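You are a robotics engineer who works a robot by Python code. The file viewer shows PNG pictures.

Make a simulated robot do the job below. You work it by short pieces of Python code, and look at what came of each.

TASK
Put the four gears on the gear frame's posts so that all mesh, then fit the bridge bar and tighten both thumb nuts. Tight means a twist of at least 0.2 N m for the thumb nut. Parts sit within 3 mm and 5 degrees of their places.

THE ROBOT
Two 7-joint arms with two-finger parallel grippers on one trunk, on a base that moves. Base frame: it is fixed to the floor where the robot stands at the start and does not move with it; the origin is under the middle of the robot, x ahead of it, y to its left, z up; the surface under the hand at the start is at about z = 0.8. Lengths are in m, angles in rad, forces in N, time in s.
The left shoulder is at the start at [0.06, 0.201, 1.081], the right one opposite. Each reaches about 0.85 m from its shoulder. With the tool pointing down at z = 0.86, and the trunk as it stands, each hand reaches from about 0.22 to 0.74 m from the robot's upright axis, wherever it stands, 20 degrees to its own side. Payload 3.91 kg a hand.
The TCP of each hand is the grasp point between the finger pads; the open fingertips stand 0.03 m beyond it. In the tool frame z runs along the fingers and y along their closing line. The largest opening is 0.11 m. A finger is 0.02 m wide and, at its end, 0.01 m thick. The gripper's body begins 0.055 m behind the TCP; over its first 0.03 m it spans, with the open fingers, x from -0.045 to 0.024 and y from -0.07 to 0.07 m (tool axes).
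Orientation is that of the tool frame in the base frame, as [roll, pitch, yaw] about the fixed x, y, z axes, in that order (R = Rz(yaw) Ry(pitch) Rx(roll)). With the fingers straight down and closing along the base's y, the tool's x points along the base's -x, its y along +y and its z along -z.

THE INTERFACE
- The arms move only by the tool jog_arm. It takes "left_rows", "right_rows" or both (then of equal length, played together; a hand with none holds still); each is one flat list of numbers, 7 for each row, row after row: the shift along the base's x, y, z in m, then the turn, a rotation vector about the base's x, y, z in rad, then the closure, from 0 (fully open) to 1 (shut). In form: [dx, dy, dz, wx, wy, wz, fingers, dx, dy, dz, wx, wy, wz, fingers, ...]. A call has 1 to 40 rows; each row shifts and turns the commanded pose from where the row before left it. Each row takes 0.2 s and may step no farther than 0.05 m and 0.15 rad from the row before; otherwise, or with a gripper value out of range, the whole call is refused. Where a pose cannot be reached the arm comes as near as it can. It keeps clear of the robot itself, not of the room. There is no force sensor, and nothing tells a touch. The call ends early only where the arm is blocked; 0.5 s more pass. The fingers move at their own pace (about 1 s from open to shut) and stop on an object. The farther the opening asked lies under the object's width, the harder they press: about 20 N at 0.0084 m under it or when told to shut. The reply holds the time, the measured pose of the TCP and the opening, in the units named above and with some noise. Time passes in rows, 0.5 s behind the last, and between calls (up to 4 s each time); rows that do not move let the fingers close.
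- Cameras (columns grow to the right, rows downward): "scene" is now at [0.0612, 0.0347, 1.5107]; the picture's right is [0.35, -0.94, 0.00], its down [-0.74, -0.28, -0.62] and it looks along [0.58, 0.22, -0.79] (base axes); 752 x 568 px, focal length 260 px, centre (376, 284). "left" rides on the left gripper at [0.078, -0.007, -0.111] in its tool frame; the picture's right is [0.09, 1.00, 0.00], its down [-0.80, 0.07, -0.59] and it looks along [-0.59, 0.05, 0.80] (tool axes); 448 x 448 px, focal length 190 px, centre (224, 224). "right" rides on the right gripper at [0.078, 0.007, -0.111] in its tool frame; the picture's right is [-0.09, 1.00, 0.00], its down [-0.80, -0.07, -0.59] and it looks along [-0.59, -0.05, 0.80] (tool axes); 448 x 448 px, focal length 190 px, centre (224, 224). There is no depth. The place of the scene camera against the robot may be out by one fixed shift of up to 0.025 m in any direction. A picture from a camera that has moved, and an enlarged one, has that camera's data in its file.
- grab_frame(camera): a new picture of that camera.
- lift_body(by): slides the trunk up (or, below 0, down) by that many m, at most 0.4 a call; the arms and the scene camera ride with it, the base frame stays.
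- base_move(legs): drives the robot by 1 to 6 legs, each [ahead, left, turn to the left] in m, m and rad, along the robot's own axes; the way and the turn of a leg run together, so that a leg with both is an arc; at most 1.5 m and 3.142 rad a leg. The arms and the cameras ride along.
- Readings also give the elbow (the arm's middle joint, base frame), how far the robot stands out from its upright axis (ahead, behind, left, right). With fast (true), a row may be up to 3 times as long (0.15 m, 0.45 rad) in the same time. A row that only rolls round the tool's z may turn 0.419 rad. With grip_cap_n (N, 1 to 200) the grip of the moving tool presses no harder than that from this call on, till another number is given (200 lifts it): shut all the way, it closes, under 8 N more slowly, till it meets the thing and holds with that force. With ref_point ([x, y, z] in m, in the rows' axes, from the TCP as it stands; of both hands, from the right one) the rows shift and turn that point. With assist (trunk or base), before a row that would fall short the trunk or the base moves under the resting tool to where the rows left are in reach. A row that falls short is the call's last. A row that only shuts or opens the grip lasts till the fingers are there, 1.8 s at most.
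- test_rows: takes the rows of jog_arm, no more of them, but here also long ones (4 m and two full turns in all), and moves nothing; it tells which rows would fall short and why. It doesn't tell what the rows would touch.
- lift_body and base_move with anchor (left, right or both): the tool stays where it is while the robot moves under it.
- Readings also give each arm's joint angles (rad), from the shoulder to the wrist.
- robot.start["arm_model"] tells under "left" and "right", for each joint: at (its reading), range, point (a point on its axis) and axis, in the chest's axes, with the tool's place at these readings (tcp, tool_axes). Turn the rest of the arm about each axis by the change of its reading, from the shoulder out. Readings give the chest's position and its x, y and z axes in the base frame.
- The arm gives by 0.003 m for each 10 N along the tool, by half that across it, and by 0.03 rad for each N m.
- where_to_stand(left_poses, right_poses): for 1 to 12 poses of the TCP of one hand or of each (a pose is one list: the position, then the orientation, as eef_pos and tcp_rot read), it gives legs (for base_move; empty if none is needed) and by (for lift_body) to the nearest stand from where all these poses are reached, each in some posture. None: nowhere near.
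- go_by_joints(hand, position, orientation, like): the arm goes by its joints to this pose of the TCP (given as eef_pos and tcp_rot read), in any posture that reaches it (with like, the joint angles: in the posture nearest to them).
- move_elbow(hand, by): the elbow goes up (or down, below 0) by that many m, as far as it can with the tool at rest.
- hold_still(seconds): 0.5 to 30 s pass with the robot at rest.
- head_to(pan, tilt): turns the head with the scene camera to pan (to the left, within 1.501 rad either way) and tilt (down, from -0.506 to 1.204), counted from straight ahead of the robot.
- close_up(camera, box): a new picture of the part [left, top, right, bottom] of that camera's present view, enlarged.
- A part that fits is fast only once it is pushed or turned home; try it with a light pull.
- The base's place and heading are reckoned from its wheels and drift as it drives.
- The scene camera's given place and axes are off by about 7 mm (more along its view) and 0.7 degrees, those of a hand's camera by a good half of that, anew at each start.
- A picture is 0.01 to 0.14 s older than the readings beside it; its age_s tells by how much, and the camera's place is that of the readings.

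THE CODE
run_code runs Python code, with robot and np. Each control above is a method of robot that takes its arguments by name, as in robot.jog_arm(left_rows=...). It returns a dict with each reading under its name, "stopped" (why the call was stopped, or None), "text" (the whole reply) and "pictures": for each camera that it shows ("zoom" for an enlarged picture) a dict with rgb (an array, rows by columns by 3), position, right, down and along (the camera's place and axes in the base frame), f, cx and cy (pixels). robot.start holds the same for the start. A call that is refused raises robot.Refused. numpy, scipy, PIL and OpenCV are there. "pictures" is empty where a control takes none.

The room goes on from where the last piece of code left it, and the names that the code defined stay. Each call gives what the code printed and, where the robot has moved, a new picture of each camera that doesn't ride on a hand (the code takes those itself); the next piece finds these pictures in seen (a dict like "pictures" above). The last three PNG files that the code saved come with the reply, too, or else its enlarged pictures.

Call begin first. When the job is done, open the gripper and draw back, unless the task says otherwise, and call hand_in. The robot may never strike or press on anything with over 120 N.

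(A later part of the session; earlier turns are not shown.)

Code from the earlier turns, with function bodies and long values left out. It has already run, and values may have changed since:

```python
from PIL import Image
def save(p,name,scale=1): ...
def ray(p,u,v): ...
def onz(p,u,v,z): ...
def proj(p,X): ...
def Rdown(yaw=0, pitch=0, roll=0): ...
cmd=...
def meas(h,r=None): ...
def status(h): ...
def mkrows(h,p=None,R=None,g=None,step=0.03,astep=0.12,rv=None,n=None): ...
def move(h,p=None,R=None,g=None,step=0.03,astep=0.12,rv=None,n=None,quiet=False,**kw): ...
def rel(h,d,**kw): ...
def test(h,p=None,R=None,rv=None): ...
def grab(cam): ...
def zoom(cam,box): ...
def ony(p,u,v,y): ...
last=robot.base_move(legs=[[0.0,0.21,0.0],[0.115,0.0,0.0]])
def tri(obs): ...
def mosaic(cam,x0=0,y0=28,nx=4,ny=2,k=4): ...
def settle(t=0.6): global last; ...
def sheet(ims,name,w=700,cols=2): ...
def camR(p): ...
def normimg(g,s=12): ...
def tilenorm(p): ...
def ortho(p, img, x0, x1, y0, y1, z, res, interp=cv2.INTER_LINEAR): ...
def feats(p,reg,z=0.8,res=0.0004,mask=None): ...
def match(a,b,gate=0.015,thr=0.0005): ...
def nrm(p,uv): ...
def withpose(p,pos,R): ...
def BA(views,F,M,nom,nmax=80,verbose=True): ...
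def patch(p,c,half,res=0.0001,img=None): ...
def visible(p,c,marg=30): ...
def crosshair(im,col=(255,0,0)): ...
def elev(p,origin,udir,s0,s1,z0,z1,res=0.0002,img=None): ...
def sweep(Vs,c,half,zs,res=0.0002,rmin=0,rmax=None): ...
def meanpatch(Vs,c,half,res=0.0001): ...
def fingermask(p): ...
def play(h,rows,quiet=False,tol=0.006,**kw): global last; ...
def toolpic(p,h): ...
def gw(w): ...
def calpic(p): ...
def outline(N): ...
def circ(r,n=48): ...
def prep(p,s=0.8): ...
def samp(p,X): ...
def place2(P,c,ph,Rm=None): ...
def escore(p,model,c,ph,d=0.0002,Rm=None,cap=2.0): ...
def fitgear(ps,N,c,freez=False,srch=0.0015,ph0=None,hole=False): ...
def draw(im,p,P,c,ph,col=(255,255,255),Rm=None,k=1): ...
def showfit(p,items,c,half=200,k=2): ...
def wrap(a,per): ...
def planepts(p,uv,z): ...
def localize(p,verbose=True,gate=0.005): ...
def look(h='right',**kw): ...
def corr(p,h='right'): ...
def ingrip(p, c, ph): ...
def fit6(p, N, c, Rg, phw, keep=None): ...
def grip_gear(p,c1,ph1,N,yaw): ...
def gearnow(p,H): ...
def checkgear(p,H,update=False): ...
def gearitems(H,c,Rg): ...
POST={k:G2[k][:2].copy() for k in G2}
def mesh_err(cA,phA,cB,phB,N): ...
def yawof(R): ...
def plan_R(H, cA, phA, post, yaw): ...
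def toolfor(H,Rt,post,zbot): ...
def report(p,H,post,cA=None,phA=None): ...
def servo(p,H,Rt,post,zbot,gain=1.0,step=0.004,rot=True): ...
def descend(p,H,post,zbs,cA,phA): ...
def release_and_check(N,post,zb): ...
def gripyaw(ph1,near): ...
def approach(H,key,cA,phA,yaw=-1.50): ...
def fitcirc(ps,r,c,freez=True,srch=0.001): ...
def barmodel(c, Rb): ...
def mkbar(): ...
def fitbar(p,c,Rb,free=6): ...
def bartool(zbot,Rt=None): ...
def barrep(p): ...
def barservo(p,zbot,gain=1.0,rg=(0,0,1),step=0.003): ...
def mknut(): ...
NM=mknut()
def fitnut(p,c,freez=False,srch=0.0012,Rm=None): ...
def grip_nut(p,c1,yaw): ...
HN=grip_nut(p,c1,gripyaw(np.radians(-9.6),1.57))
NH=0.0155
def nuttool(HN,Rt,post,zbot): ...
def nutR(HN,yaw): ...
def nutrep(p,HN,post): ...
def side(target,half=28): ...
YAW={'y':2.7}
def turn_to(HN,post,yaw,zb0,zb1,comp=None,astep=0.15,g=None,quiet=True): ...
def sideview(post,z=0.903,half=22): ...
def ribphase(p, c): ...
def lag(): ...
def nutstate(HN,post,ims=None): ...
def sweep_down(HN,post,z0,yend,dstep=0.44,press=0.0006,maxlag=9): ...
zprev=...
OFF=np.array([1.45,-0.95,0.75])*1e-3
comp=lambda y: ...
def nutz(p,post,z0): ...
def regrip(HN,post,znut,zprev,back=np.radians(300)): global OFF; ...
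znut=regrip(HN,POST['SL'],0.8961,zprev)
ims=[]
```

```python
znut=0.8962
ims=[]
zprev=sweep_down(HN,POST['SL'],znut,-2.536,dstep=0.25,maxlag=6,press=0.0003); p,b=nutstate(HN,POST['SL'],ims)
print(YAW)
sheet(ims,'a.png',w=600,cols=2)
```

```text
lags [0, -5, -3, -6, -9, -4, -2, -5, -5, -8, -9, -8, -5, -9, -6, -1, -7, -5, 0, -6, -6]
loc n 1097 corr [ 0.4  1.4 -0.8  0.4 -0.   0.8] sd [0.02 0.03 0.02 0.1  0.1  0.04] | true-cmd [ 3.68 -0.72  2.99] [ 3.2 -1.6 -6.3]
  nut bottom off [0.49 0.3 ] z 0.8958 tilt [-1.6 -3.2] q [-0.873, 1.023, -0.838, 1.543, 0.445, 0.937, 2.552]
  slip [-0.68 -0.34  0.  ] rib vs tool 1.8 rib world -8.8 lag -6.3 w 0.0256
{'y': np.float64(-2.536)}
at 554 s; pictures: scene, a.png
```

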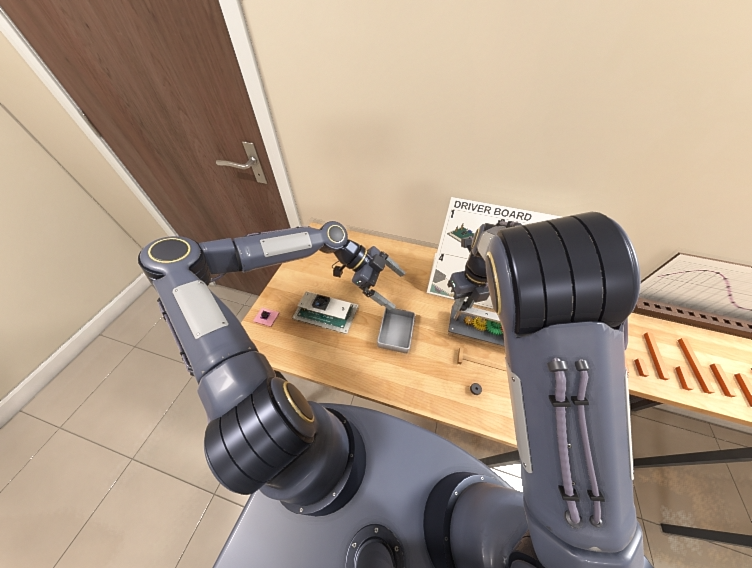

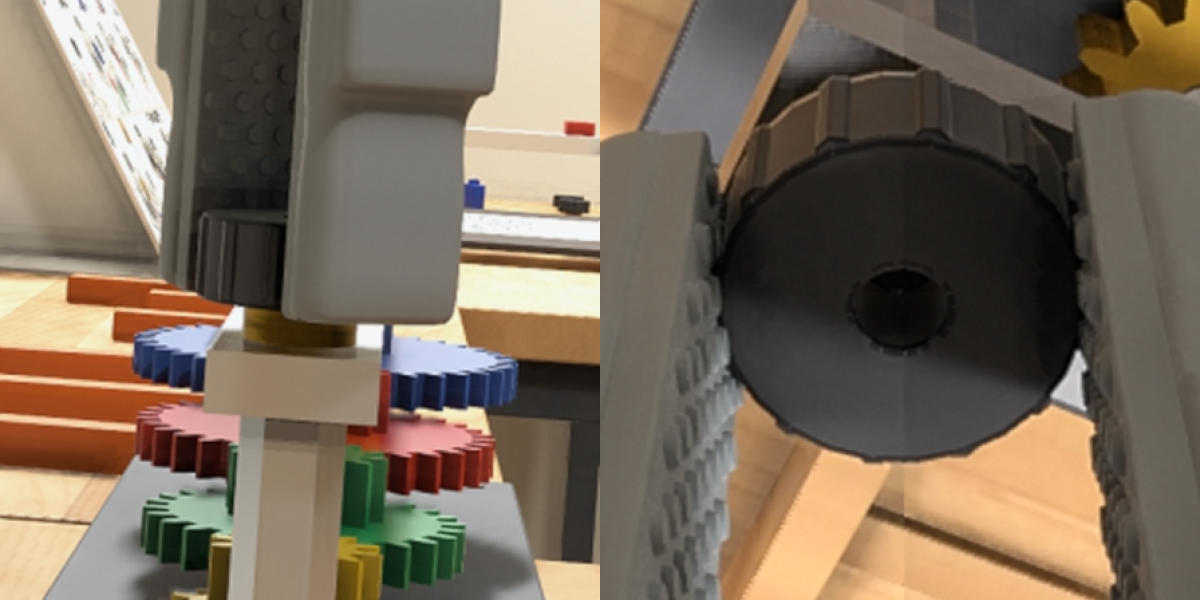

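```python
znut=0.8953
regrip(HN,POST['SL'],znut,zprev,back=np.radians(240))
ims=[]; nutstate(HN,POST['SL'])
zprev=sweep_down(HN,POST['SL'],znut,-0.3,dstep=0.1,maxlag=5,press=0.0003); p,b=nutstate(HN,POST['SL'],ims)
print(YAW)
sheet(ims,'a.png',w=600,cols=2)
```

```text
loc n 1053 corr [ 0.9  0.4 -0.9 -0.3  0.6  0.8] sd [0.02 0.03 0.02 0.1  0.1  0.04] | true-cmd [ 3.35 -0.42  3.43] [ 2.  -0.6 -6.4]
loc n 1200 corr [ 0.2  0.3 -0.2 -0.5  0.2 -1.3] sd [0.03 0.03 0.02 0.11 0.1  0.06] | true-cmd [ 2.64 -1.38  3.88] [-6.4  5.7 -0.3]
  free err [-0.05 -0.6   1.61]
loc n 1165 corr [-0.   0.6 -0.3  0.2  0.8 -2. ] sd [0.03 0.03 0.02 0.11 0.1  0.06] | true-cmd [ 2.62 -1.46  3.64] [-6.4  5.7 -0.6]
  free err [-0.02 -0.14 -0.08]
  nut underside z from two views 0.8962 0.89625 OFF [ 2.7936 -1.4468  3.7223]
loc n 1054 corr [-0.  -0.4 -0.4  0.5 -1.  -0.7] sd [0.04 0.05 0.04 0.15 0.15 0.09] | true-cmd [ 2.43 -0.97  4.16] [-4.  -1.9 -0.6]
  nut bottom off [-0.03  0.34] z 0.8957 tilt [-1.9  4. ] q [-0.25, 0.843, 0.159, 1.539, -0.548, 0.974, -0.932]
  slip [-0.11 -0.13  0.  ] rib vs tool -0.8 rib world -11.1 lag -0.6 w 0.0255
OFF time_s: 571.9
left_eef_pos: [0.5991, 0.359, 0.9245]
left_tcp_rot: [-3.141, 0.899, 1.642]
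left_gripper_width: 0.1097
left_joint angles: [0.997, 1.138, 1.169, 1.721, -0.597, 0.873, -1.274]
left_elbow: [0.3434, 0.6995, 1.1267]
right_eef_pos: [0.6161, 0.1596, 0.9307]
right_tcp_rot: [3.141, 0.0, -2.561]
right_gripper_width: 0.0255
right_joint angles: [-0.412, 0.838, -0.087, 1.539, -0.333, 0.915, -0.01]
right_elbow: [0.4041, 0.0202, 1.3237]
right joints allow a turn about the tool's z of: [4.014, -3.491]
trunk travel left (down, up): [-0.525, 0.065]
robot x, y, heading: [0.1124, 0.2123, -0.004]
stands out: [0.557, 0.287, 0.569, 0.293]
chest position: [0.1183, 0.2103, 1.0789]
chest axes: [[1.0, -0.0026, -0.0025], [0.0026, 1.0, -0.001], [0.0025, 0.001, 1.0]]
head pan, tilt: [0.36, 0.906]
right cmd [0.6123 0.1607 0.9261] err mm [ 3.8 -1.1  4.6] rot err mrad [-4.  1.  2.] w 0.0255 q [-0.412, 0.838, -0.087, 1.539, -0.333, 0.915, -0.01] stop None
Traceback (most recent call last):
  File "code73", line 5, in <module>
    zprev=sweep_down(HN,POST['SL'],znut,-0.3,dstep=0.1,maxlag=5,press=0.0003); p,b=nutstate(HN,POST['SL'],ims)
  File "code70", line 19, in sweep_down
    turn_to(HN,post,y,zp,z,comp,astep=0.12); zp=z; L.append(round(lag()))
    ~~~~~~~^^^^^^^^^^^^^^^^^^^^^^^^^^^^^^^^
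  File "code66", line 10, in turn_to
    play('right',rows,quiet=quiet); YAW['y']=yaw
    ~~~~^^^^^^^^^^^^^^^^^^^^^^^^^^
  File "code21", line 18, in play
    raise RuntimeError('stopped or off the command')
RuntimeError: stopped or off the command
at 572 s; pictures: scene, 1900_zoom.png, 1901_zoom.png, 1902_zoom.png
```

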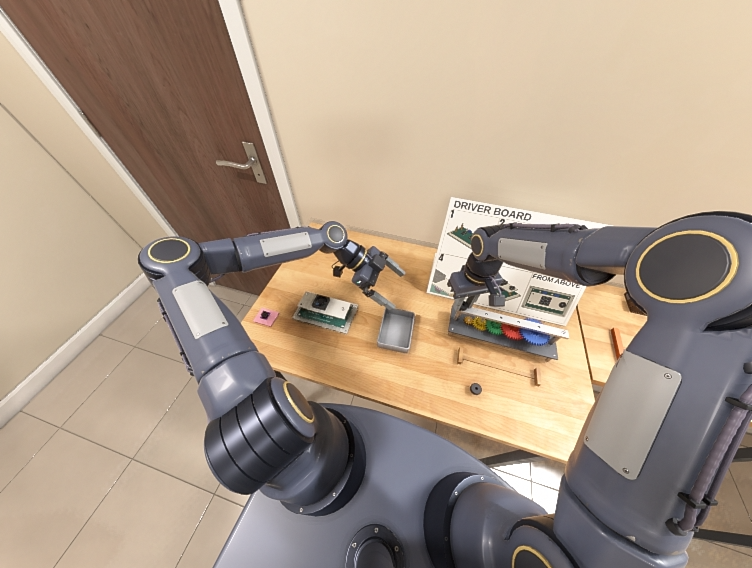

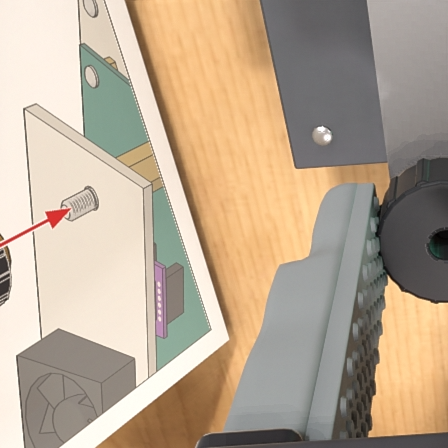

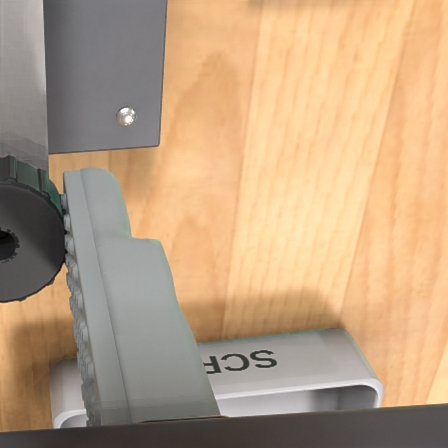

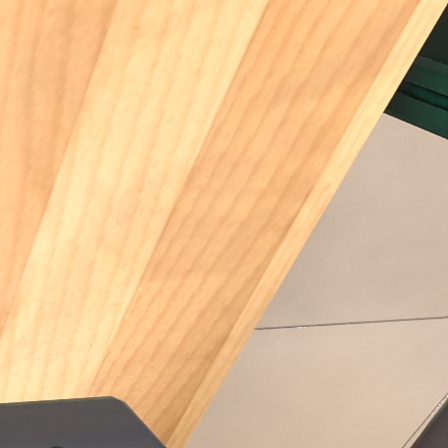

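```python
cmd['right']['p']=cmd['right']['p']+OFF; OFF=np.zeros(3)
YAW['y']=yawof(cmd['right']['R']*Rdown().inv()); print(YAW)
zprev=(cmd['right']['p']+cmd['right']['R'].apply(HN['t']))[2]-NH; print(zprev)
ims=[]; p,b=nutstate(HN,POST['SL'],ims)
sheet(ims,'a.png',w=600,cols=2)
```

```text
{'y': np.float64(0.5787544972363979)}
0.8948290620823478
loc n 864 corr [-0.2  0.4 -0.7 -0.2  0.3 -0.6] sd [0.06 0.05 0.04 0.2  0.2  0.08] | true-cmd [0.26 0.3  0.64] [-3.4  1.7  1.2]
  nut bottom off [0.29 0.18] z 0.8955 tilt [1.7 3.4] q [-0.412, 0.838, -0.087, 1.539, -0.333, 0.915, -0.01]
  slip [ 0.23 -0.1   0.  ] rib vs tool 1.4 rib world -10.4 lag 1.2 w 0.0255
at 572 s; pictures: scene, a.png
```

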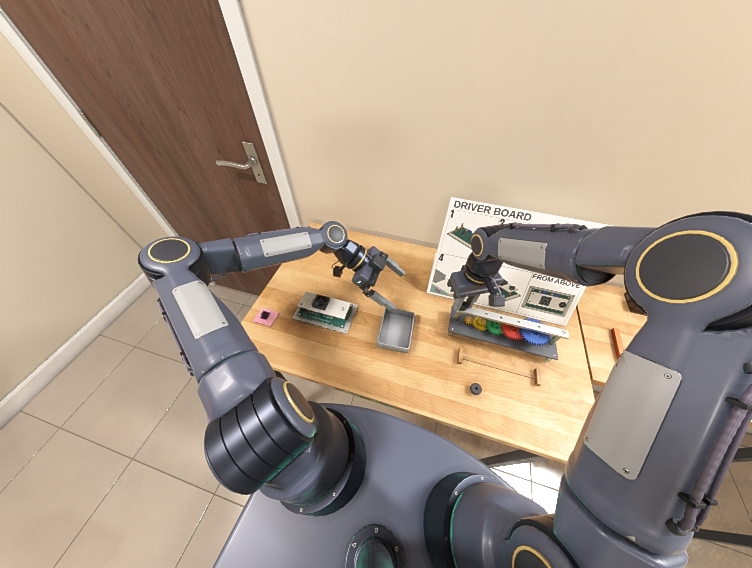

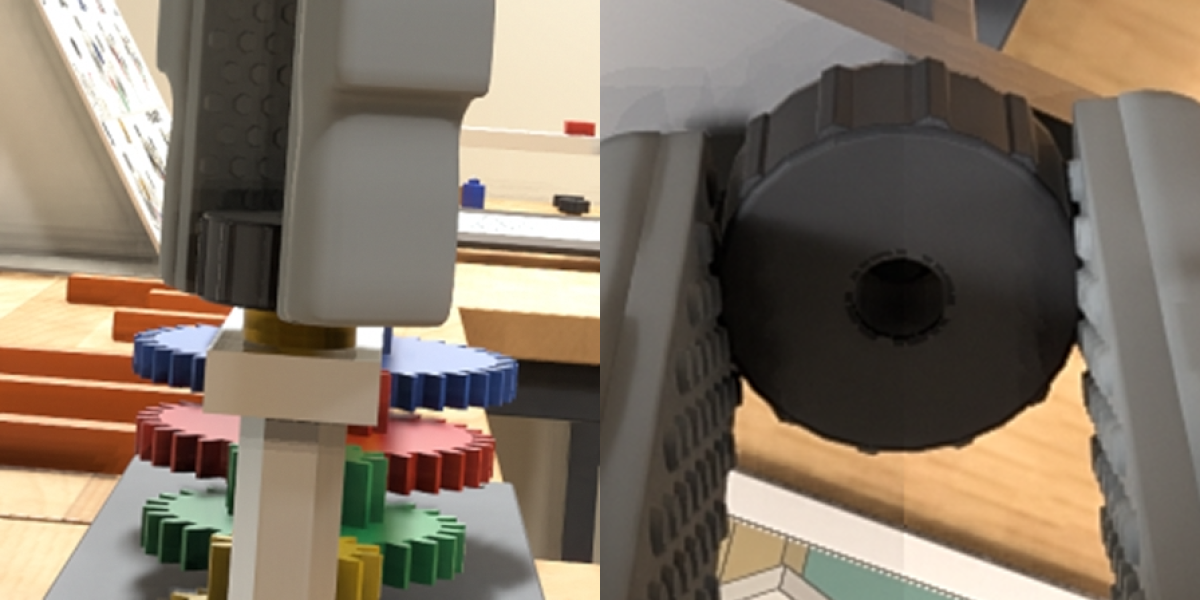

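```python
def tighten_steps(HN,post,n,d=0.1,maxlag=14):
    ims=[]; r0=None
    for i in range(n):
        turn_to(HN,post,YAW['y']-d,zprev,zprev,comp,astep=0.05)
        settle(); p=localize(mosaic('right'),verbose=False); c,Rg=gearnow(p,HN); a,pa,s=fitnut(p,c,srch=0.0009); rp=ribphase(p,a)
        rel_=np.degrees(wrap(rp-yawof(p['tool'][1])-np.pi/12,np.pi/6)); lg=corr(p)[1].as_rotvec()[2]*1000
        print('yaw %.2f rib vs tool %.1f world %.1f lag %.1f w %.4f'%(YAW['y'],rel_,np.degrees(rp),lg,last['right_gripper_width']),'nut xy',((a[:2]-post)*1000).round(2),'err',(corr(p)[0]*1000).round(1))
        ims.append(showfit(p,[],c,112,2))
        if lg>maxlag or abs(rel_)>7: break
    sheet(ims[-4:],'a.png',w=420,cols=4); return p
p=tighten_steps(HN,POST['SL'],10)
```

```text
yaw 0.48 rib vs tool 1.9 world 14.3 lag 0.5 w 0.0255 nut xy [0.56 0.1 ] err [0.3 0.2 0.6]
yaw 0.38 rib vs tool 0.7 world 7.2 lag -2.4 w 0.0255 nut xy [0.5 0.2] err [0.3 0.3 0.7]
yaw 0.28 rib vs tool 1.9 world 2.9 lag -0.8 w 0.0255 nut xy [0.48 0.17] err [0.3 0.2 0.7]
yaw 0.18 rib vs tool 1.1 world -3.7 lag -2.1 w 0.0255 nut xy [0.33 0.01] err [0.4 0.1 0.5]
yaw 0.08 rib vs tool 3.7 world -7.0 lag -5.1 w 0.0255 nut xy [0.61 0.  ] err [0.4 0.1 0.6]
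yaw -0.02 rib vs tool 0.8 world 14.7 lag 2.8 w 0.0255 nut xy [ 0.64 -0.12] err [0.4 0.1 0.6]
yaw -0.12 rib vs tool -0.0 world 7.8 lag -3.1 w 0.0255 nut xy [ 0.22 -0.02] err [0.4 0.  0.6]
yaw -0.22 rib vs tool 0.7 world 3.0 lag 0.3 w 0.0255 nut xy [ 0.17 -0.11] err [ 0.4 -0.   0.6]
yaw -0.32 rib vs tool 2.6 world -0.9 lag -1.5 w 0.0255 nut xy [ 0.59 -0.36] err [ 0.4 -0.1  0.5]
yaw -0.42 rib vs tool 2.1 world -7.2 lag -3.7 w 0.0255 nut xy [ 0.59 -0.38] err [ 0.4 -0.1  0.5]
at 587 s; pictures: scene, a.png
```

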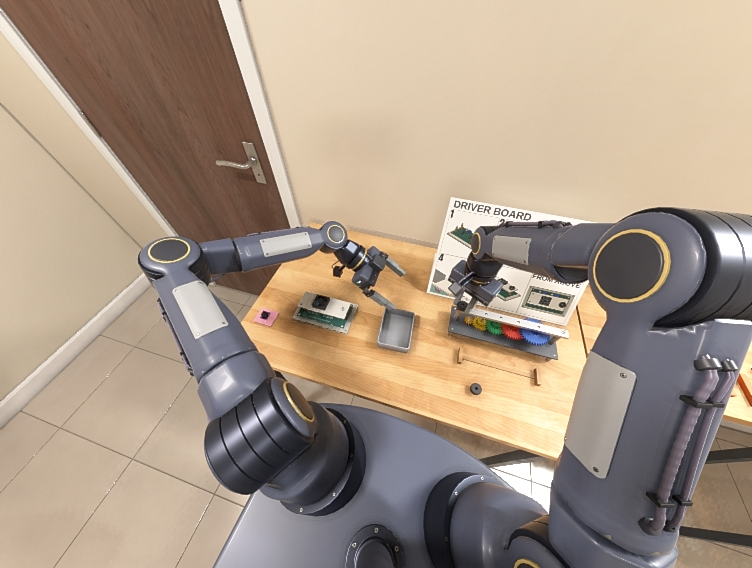

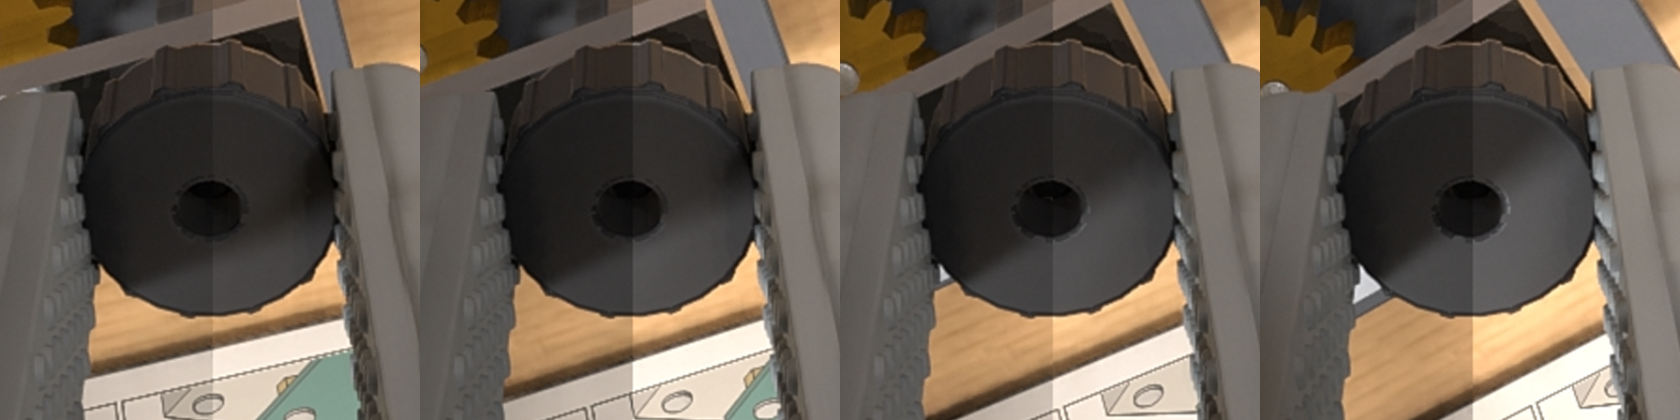

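```python
p=tighten_steps(HN,POST['SL'],14)
Image.fromarray(sideview(POST['SL'],half=16)).resize((896,896),Image.LANCZOS).save('b.png')
```

```text
yaw -0.52 rib vs tool 3.2 world -11.6 lag 0.4 w 0.0255 nut xy [ 0.17 -0.24] err [ 0.4 -0.1  0.5]
yaw -0.62 rib vs tool -1.6 world 7.7 lag -2.5 w 0.0255 nut xy [ 0.17 -0.27] err [ 0.4 -0.2  0.5]
yaw -0.72 rib vs tool 0.3 world 3.8 lag -3.2 w 0.0255 nut xy [ 0.12 -0.34] err [ 0.4 -0.2  0.5]
yaw -0.82 rib vs tool 2.1 world -0.1 lag -1.7 w 0.0255 nut xy [ 0.14 -0.35] err [ 0.5 -0.2  0.4]
yaw -0.92 rib vs tool -0.9 world -8.7 lag -0.6 w 0.0255 nut xy [ 0.11 -0.41] err [ 0.5 -0.3  0.4]
yaw -1.02 rib vs tool -1.7 world 14.6 lag -2.5 w 0.0255 nut xy [ 0.11 -0.46] err [ 0.5 -0.3  0.4]
yaw -1.12 rib vs tool 0.9 world 11.6 lag -0.5 w 0.0255 nut xy [ 0.08 -0.4 ] err [ 0.4 -0.3  0.4]
yaw -1.22 rib vs tool 0.0 world 4.9 lag -2.7 w 0.0253 nut xy [ 0.14 -0.39] err [ 0.4 -0.3  0.4]
yaw -1.32 rib vs tool -3.6 world -4.4 lag -1.6 w 0.0253 nut xy [ 0.04 -0.39] err [ 0.4 -0.3  0.4]
yaw -1.42 rib vs tool 5.4 world -1.2 lag -2.7 w 0.0253 nut xy [-0.05 -0.45] err [ 0.3 -0.3  0.3]
yaw -1.52 rib vs tool -0.5 world -12.8 lag -2.4 w 0.0253 nut xy [ 0.06 -0.4 ] err [ 0.3 -0.3  0.3]
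yaw -1.62 rib vs tool 2.2 world 14.2 lag -2.5 w 0.0253 nut xy [ 0.03 -0.38] err [ 0.3 -0.3  0.3]
yaw -1.72 rib vs tool -0.6 world 5.6 lag -3.7 w 0.0253 nut xy [ 0.   -0.38] err [ 0.2 -0.3  0.3]
yaw -1.82 rib vs tool -0.3 world 0.4 lag 0.5 w 0.0253 nut xy [-0.04 -0.42] err [ 0.2 -0.3  0.2]
at 607 s; pictures: scene, a.png, b.png
```

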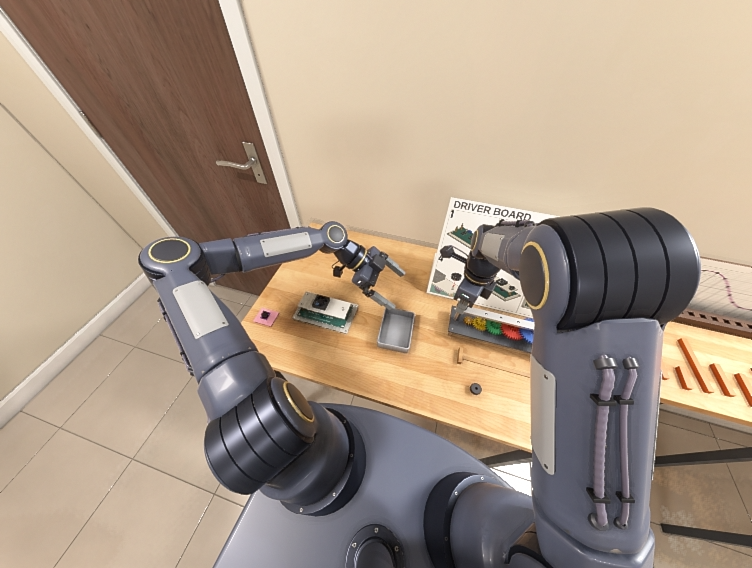

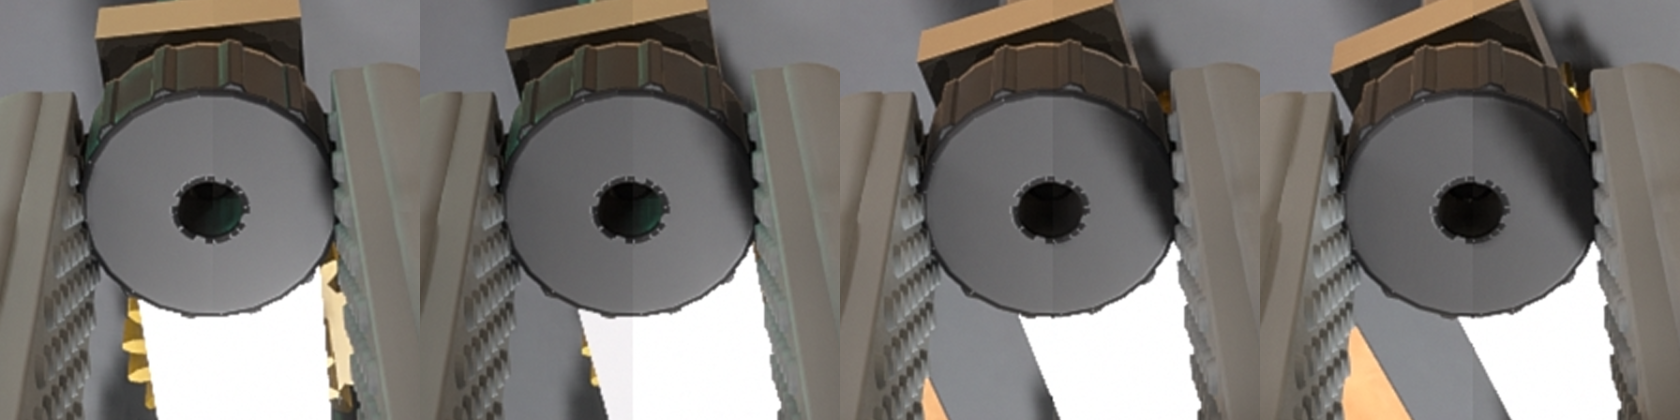

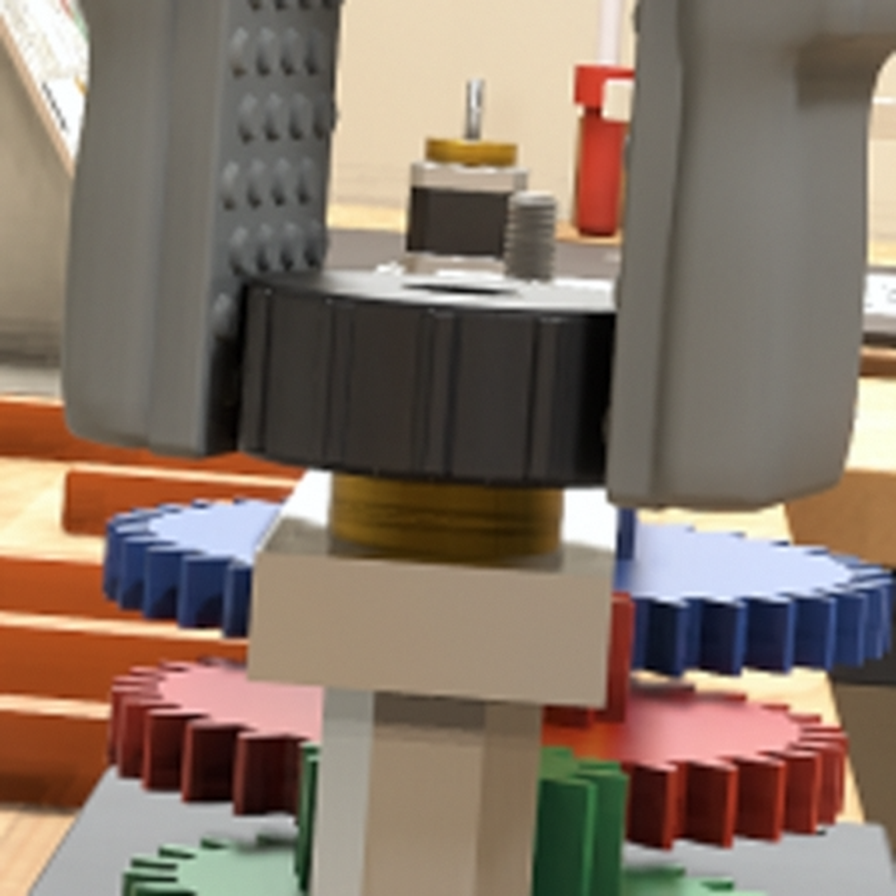

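```python
p=tighten_steps(HN,POST['SL'],9)
```

```text
yaw -1.92 rib vs tool 2.0 world -2.9 lag 2.5 w 0.0253 nut xy [-0.01 -0.39] err [ 0.3 -0.2  0.2]
yaw -2.02 rib vs tool 1.4 world -9.4 lag -0.7 w 0.0253 nut xy [-0.07 -0.4 ] err [ 0.1 -0.3  0.2]
yaw -2.12 rib vs tool 0.0 world 13.5 lag 0.4 w 0.0253 nut xy [-0.18 -0.35] err [ 0.2 -0.2  0.2]
yaw -2.22 rib vs tool 0.3 world 8.0 lag 0.0 w 0.0253 nut xy [-0.19 -0.29] err [ 0.2 -0.2  0.2]
yaw -2.32 rib vs tool 2.6 world 4.7 lag 3.3 w 0.0253 nut xy [-0.26 -0.12] err [ 0.2 -0.1  0.2]
yaw -2.42 rib vs tool -0.2 world -3.8 lag 2.0 w 0.0253 nut xy [-0.29 -0.18] err [ 0.2 -0.2  0.2]
yaw -2.52 rib vs tool 1.3 world -8.3 lag -1.5 w 0.0253 nut xy [-0.32 -0.17] err [ 0.2 -0.2  0.1]
yaw -2.62 rib vs tool 0.1 world 14.7 lag -3.2 w 0.0255 nut xy [-0.38 -0.2 ] err [ 0.2 -0.2  0.1]
yaw -2.72 rib vs tool 3.5 world 12.6 lag 0.3 w 0.0255 nut xy [-0.39 -0.13] err [ 0.2 -0.2  0.1]
at 621 s; pictures: scene, a.png
```

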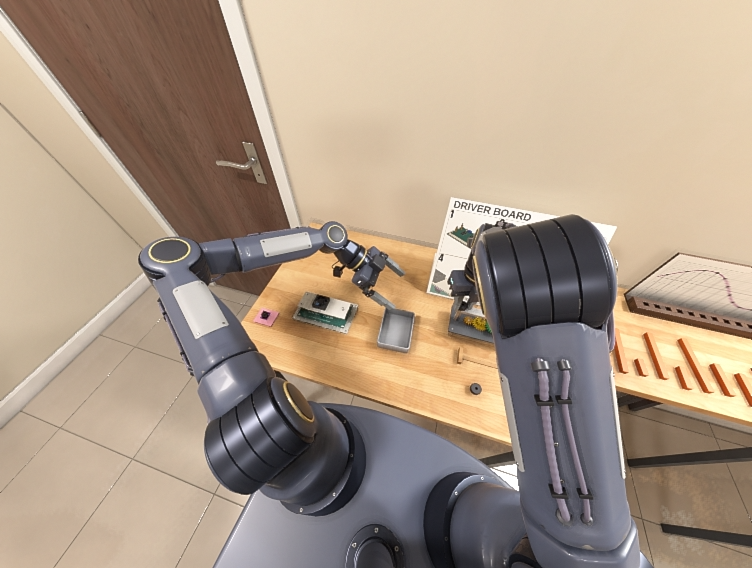

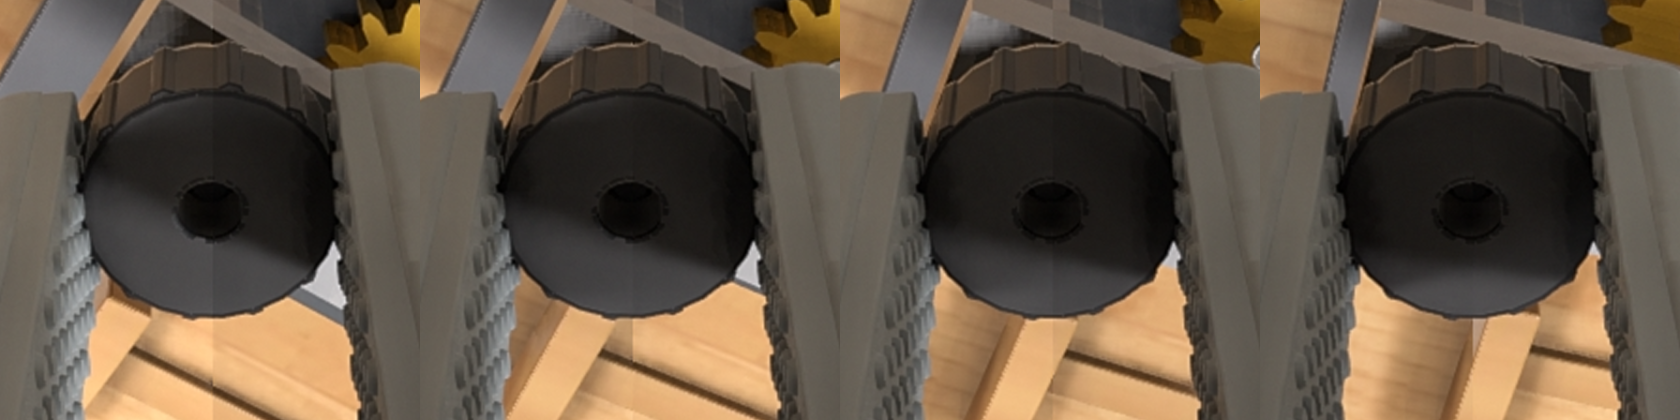

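```python
def rebase():
    global OFF
    cmd['right']['p']=cmd['right']['p']+OFF; OFF=np.zeros(3)
znut=0.8949
regrip(HN,POST['SL'],znut,zprev,back=np.radians(240)); rebase(); zprev=znut
p=tighten_steps(HN,POST['SL'],12)
```

```text
loc n 978 corr [ 0.5  0.4 -0.2 -0.1 -0.1  0.5] sd [0.03 0.05 0.03 0.18 0.11 0.07] | true-cmd [ 0.45  0.7  -0.26] [-6.3 -0.2 -0.3]
loc n 1213 corr [ 0.1 -0.3 -0.3  0.1 -0.4 -0.1] sd [0.03 0.03 0.02 0.11 0.1  0.06] | true-cmd [-0.15  0.43  0.07] [-8.7  3.6  1.7]
  free err [0.02 0.26 0.07]
  nut underside z from two views 0.8957 0.8956000000000001 OFF [0. 0. 0.]
yaw 1.37 rib vs tool 1.1 world 4.7 lag 4.1 w 0.0254 nut xy [-0.02  0.14] err [-0.2 -0.1  0.4]
yaw 1.27 rib vs tool 1.3 world -0.8 lag 5.9 w 0.0254 nut xy [0.04 0.18] err [-0.1 -0.   0.4]
yaw 1.17 rib vs tool 1.5 world -6.4 lag 4.2 w 0.0254 nut xy [0.02 0.18] err [-0.1 -0.1  0.3]
yaw 1.07 rib vs tool 1.3 world -12.5 lag -0.1 w 0.0254 nut xy [-0.01  0.12] err [-0.1 -0.   0.3]
yaw 0.97 rib vs tool 3.2 world 14.0 lag 6.2 w 0.0254 nut xy [0.37 0.32] err [-0.1  0.   0.3]
yaw 0.87 rib vs tool 3.0 world 8.1 lag 6.4 w 0.0254 nut xy [0.36 0.24] err [-0.1 -0.1  0.3]
yaw 0.77 rib vs tool 3.1 world 2.2 lag 2.4 w 0.0254 nut xy [0.43 0.15] err [-0.2 -0.1  0.2]
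yaw 0.67 rib vs tool 3.5 world -3.1 lag 2.9 w 0.0254 nut xy [0.43 0.1 ] err [-0.2 -0.1  0.2]
yaw 0.57 rib vs tool 3.7 world -8.6 lag 3.5 w 0.0254 nut xy [0.44 0.06] err [-0.2 -0.1  0.2]
yaw 0.47 rib vs tool 3.9 world -14.2 lag 2.7 w 0.0254 nut xy [0.48 0.08] err [-0.1 -0.1  0.2]
yaw 0.37 rib vs tool 3.4 world 9.8 lag 4.6 w 0.0254 nut xy [0.53 0.03] err [-0.1 -0.2  0.2]
yaw 0.27 rib vs tool 4.1 world 5.0 lag 9.4 w 0.0254 nut xy [0.4  0.17] err [-0.2 -0.1  0.2]
at 649 s; pictures: scene, a.png
```

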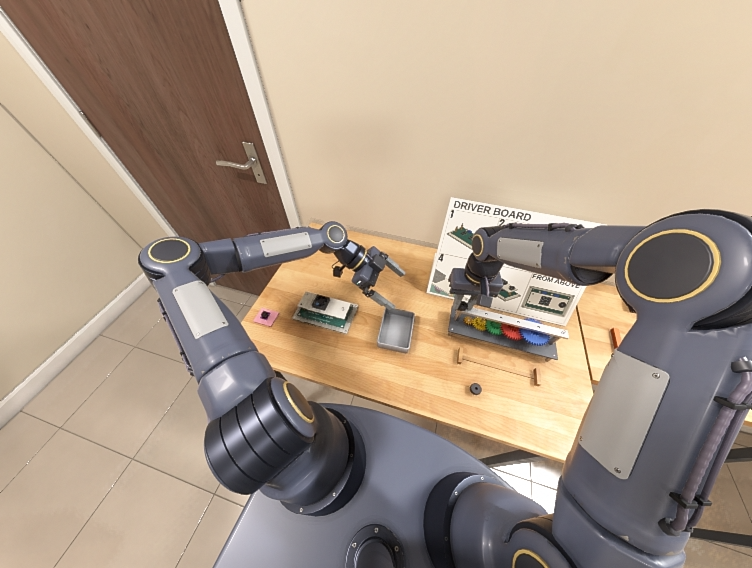

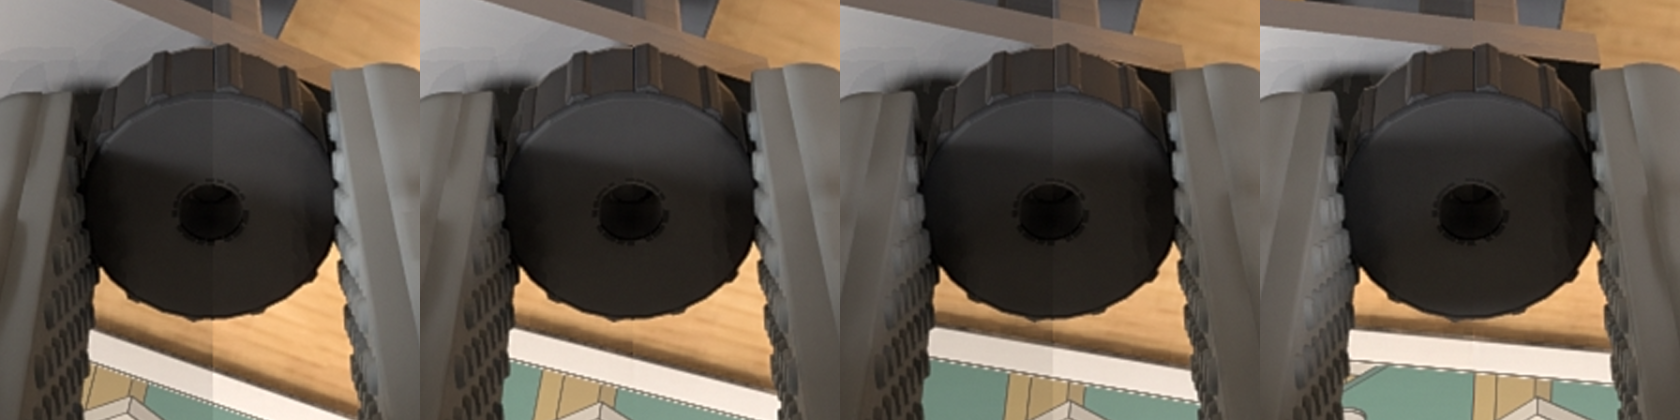

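```python
def tighten_steps(HN,post,n,d=0.1,maxlag=16,maxslip=9):
    ims=[]; r0=None
    for i in range(n):
        turn_to(HN,post,YAW['y']-d,zprev,zprev,comp,astep=0.05)
        settle(); p=localize(mosaic('right'),verbose=False); c,Rg=gearnow(p,HN); a,pa,s=fitnut(p,c,srch=0.0009); rp=ribphase(p,a)
        rel_=np.degrees(wrap(rp-yawof(p['tool'][1])-np.pi/12,np.pi/6)); lg=corr(p)[1].as_rotvec()[2]*1000
        print('yaw %.2f rib vs tool %.1f world %.1f lag %.1f w %.4f'%(YAW['y'],rel_,np.degrees(rp),lg,last['right_gripper_width']),'nut xy',((a[:2]-post)*1000).round(2),'err',(corr(p)[0]*1000).round(1))
        ims.append(showfit(p,[],c,112,2))
        if lg>maxlag or abs(rel_)>maxslip: break
    sheet(ims[-4:],'a.png',w=420,cols=4); return p
p=tighten_steps(HN,POST['SL'],10)
```

```text
yaw 0.17 rib vs tool 3.5 world -1.8 lag 0.9 w 0.0254 nut xy [0.24 0.09] err [-0.1  0.   0. ]
yaw 0.07 rib vs tool 3.9 world -7.1 lag 3.3 w 0.0254 nut xy [ 0.28 -0.03] err [-0. -0.  0.]
yaw -0.03 rib vs tool 3.4 world -13.3 lag 2.6 w 0.0254 nut xy [ 0.27 -0.03] err [-0.  0.  0.]
yaw -0.13 rib vs tool 3.6 world 11.2 lag 3.1 w 0.0254 nut xy [ 0.23 -0.14] err [-0. -0.  0.]
yaw -0.23 rib vs tool 4.7 world 6.6 lag 3.7 w 0.0254 nut xy [ 0.67 -0.25] err [0. 0. 0.]
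yaw -0.33 rib vs tool 8.3 world 4.3 lag 0.4 w 0.0259 nut xy [ 0.26 -0.11] err [-0.3  0.1  0. ]
yaw -0.43 rib vs tool 4.7 world -4.8 lag 5.1 w 0.0260 nut xy [ 0.57 -0.37] err [-0.2  0.1 -0. ]
yaw -0.53 rib vs tool -14.1 world 0.5 lag 1.7 w 0.0260 nut xy [ 0.19 -0.29] err [-0.2  0.4 -0. ]
at 661 s; pictures: scene, a.png
```

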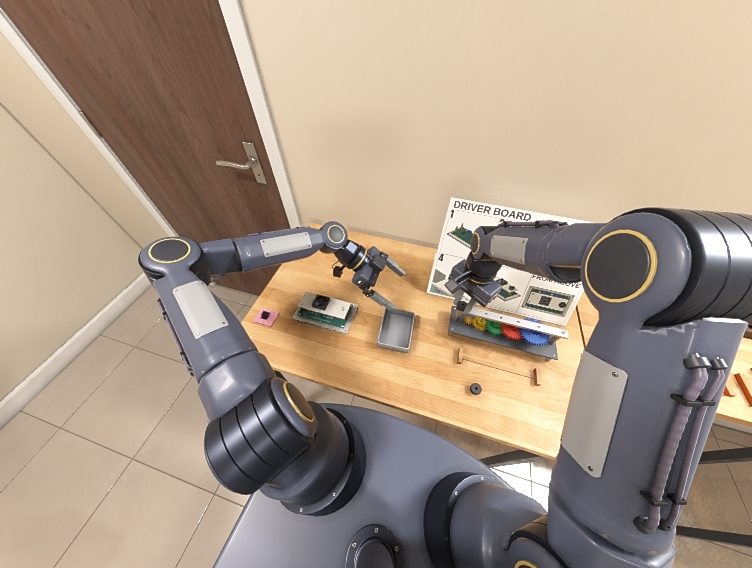

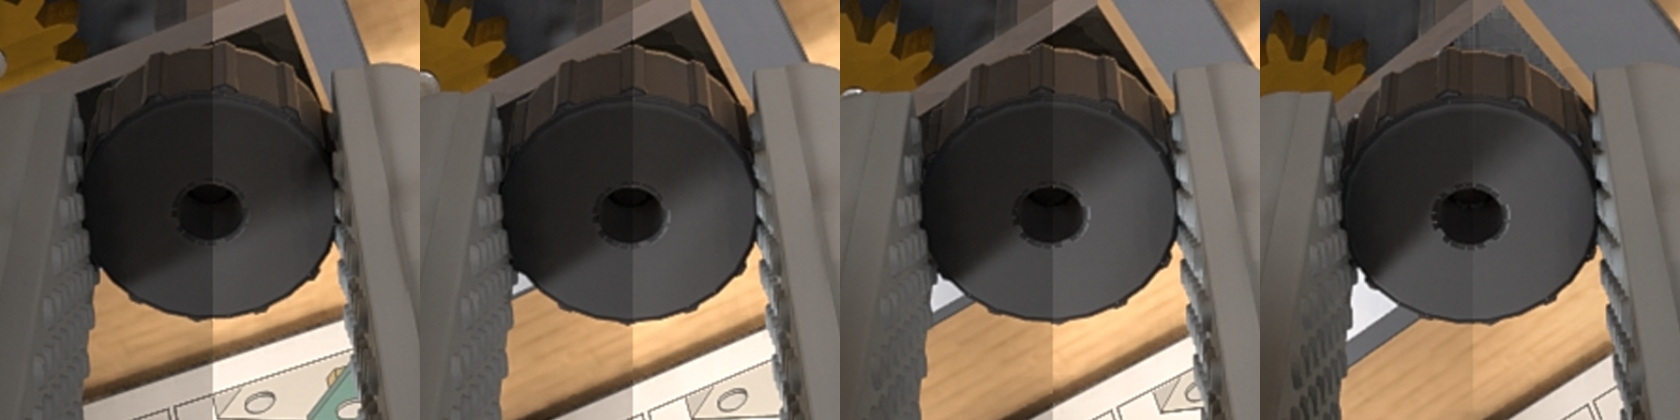

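```python
def openlook(post,znut):
    move('right',g=gw(0.042),quiet=True); settle(0.5)
    p=look(); c=np.array([*post,znut+NH]); a,pa,s=fitnut(p,c,srch=0.0006)
    return p,a,pa
znut=0.8945
p,a,pa=openlook(POST['SL'],znut); print(a,np.degrees(pa),np.degrees(ribphase(p,a)))
pats=[crosshair(patch(p,a,0.017,0.00007))]
turn_to(HN,POST['SL'],1.64,zprev,zprev,comp)
p,a,pa=openlook(POST['SL'],znut); print(a,np.degrees(pa),np.degrees(ribphase(p,a)))
pats.append(crosshair(patch(p,a,0.017,0.00007)))
Image.fromarray(np.hstack([np.clip((q/255.)**0.6*255,0,255).astype(np.uint8) for q in pats])).save('a.png')
sv0=sideview(POST['SL'],half=16); Image.fromarray(sv0).resize((896,896),Image.LANCZOS).save('b.png')
```

```text
loc n 1794 corr [-0.5  1.7 -0.4 -1.   0.4 -0.3] sd [0.03 0.01 0.01 0.05 0.13 0.02] | true-cmd [ 0.16  0.46 -0.3 ] [5.5 1.4 1.5]
[0.6155 0.1588 0.91  ] 3.285920596360124 1.4435346186173688
loc n 1133 corr [ 0.6  0.4 -0.3 -0.3 -0.3 -1. ] sd [0.03 0.04 0.02 0.12 0.1  0.06] | true-cmd [-0.22 -0.29  0.16] [-1.5  0.7  2.1]
[0.615  0.1598 0.91  ] 3.502966625414558 2.9534604513164866
at 667 s; pictures: scene, a.png, b.png
```

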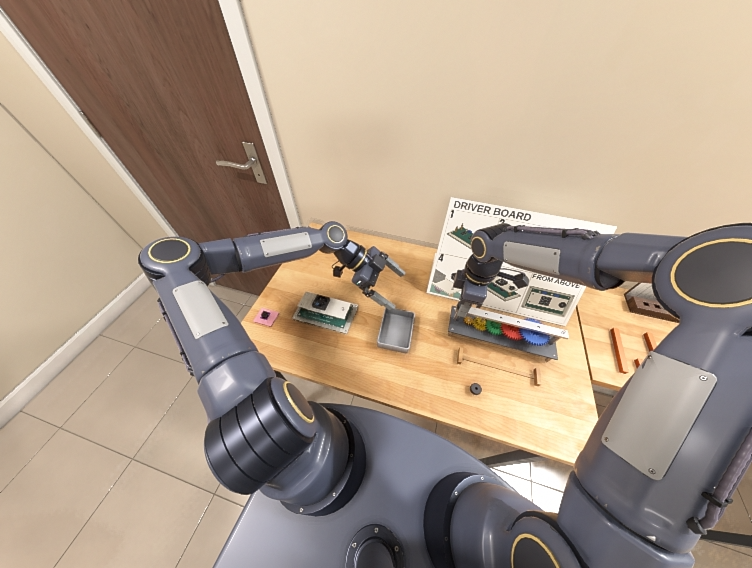

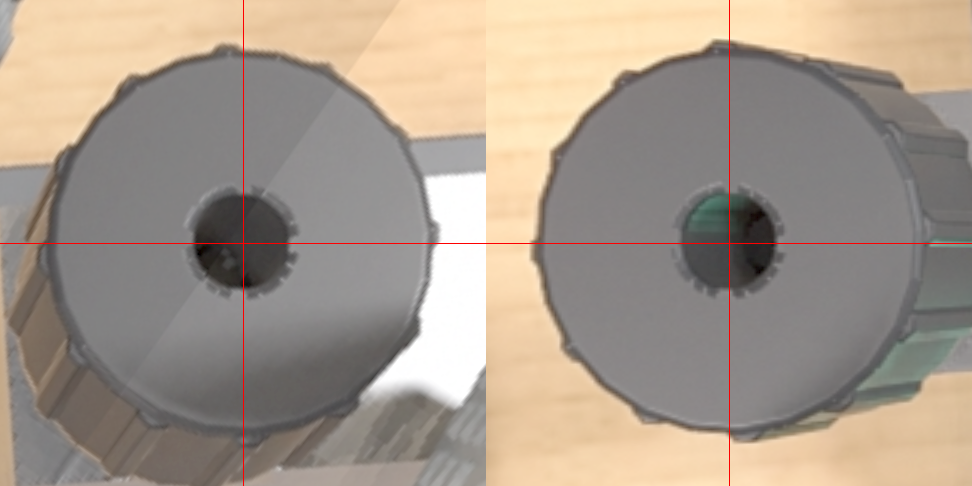

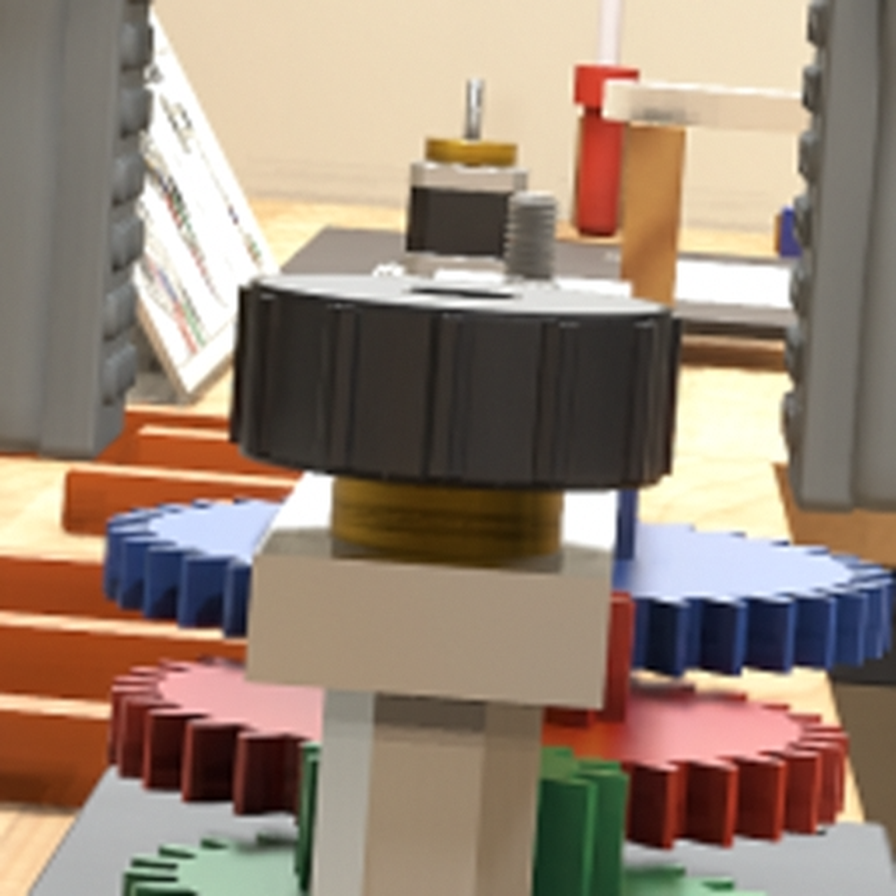

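```python
zprev0=zprev; zprev=0.8955
turn_to(HN,POST['SL'],np.radians(108.4),zprev0,zprev,comp); settle()
move('right',g=1.0,quiet=True); p0=look(); s0=sideview(POST['SL'],half=20)
play('right',mkrows('right',p=cmd['right']['p']+[0,0,-0.007],n=5),tol=0.02)
p1=look(); s1=sideview(POST['SL'],half=20)
print('hand moved mm',(p1['tool'][0]-p0['tool'][0])*1000)
play('right',mkrows('right',g=gw(0.042)),tol=0.02); p2=look(); s2=sideview(POST['SL'],half=20)
print('after opening',(p2['tool'][0]-p0['tool'][0])*1000)
sheet([s0,s1,s2],'a.png',w=560,cols=3)
```

```text
loc n 1255 corr [ 0.4  0.  -0.6 -0.1  0.1 -1.4] sd [0.02 0.03 0.02 0.1  0.07 0.05] | true-cmd [-0.23  0.15  0.23] [-5.2  4.5  0.3]
right cmd [0.6154 0.1592 0.9235] err mm [-0.3  0.7  8.2] rot err mrad [-4.  2.  1.] w 0.0254 q [-0.215, 0.853, 0.209, 1.531, -0.588, 0.995, -1.148] stop None
loc n 1231 corr [ 0.7  0.2 -0.3 -0.6  0.4 -1.4] sd [0.02 0.03 0.02 0.11 0.07 0.05] | true-cmd [-0.33  0.15  7.22] [-4.9  0.7  0.9]
hand moved mm [-0.0958  0.0032 -0.0169]
right cmd [0.6154 0.1592 0.9235] err mm [-1.6 -0.7  0.3] rot err mrad [-6.  2.  3.] w 0.0421 q [-0.215, 0.862, 0.204, 1.539, -0.595, 0.977, -1.141] stop None
loc n 999 corr [ 0.8  0.3 -0.7 -0.9 -0.4 -1.1] sd [0.03 0.04 0.02 0.12 0.09 0.06] | true-cmd [-0.53  0.28  0.15] [-5.9  1.6  0.9]
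after opening [-0.2961  0.1319 -7.0892]
at 673 s; pictures: scene, a.png
```

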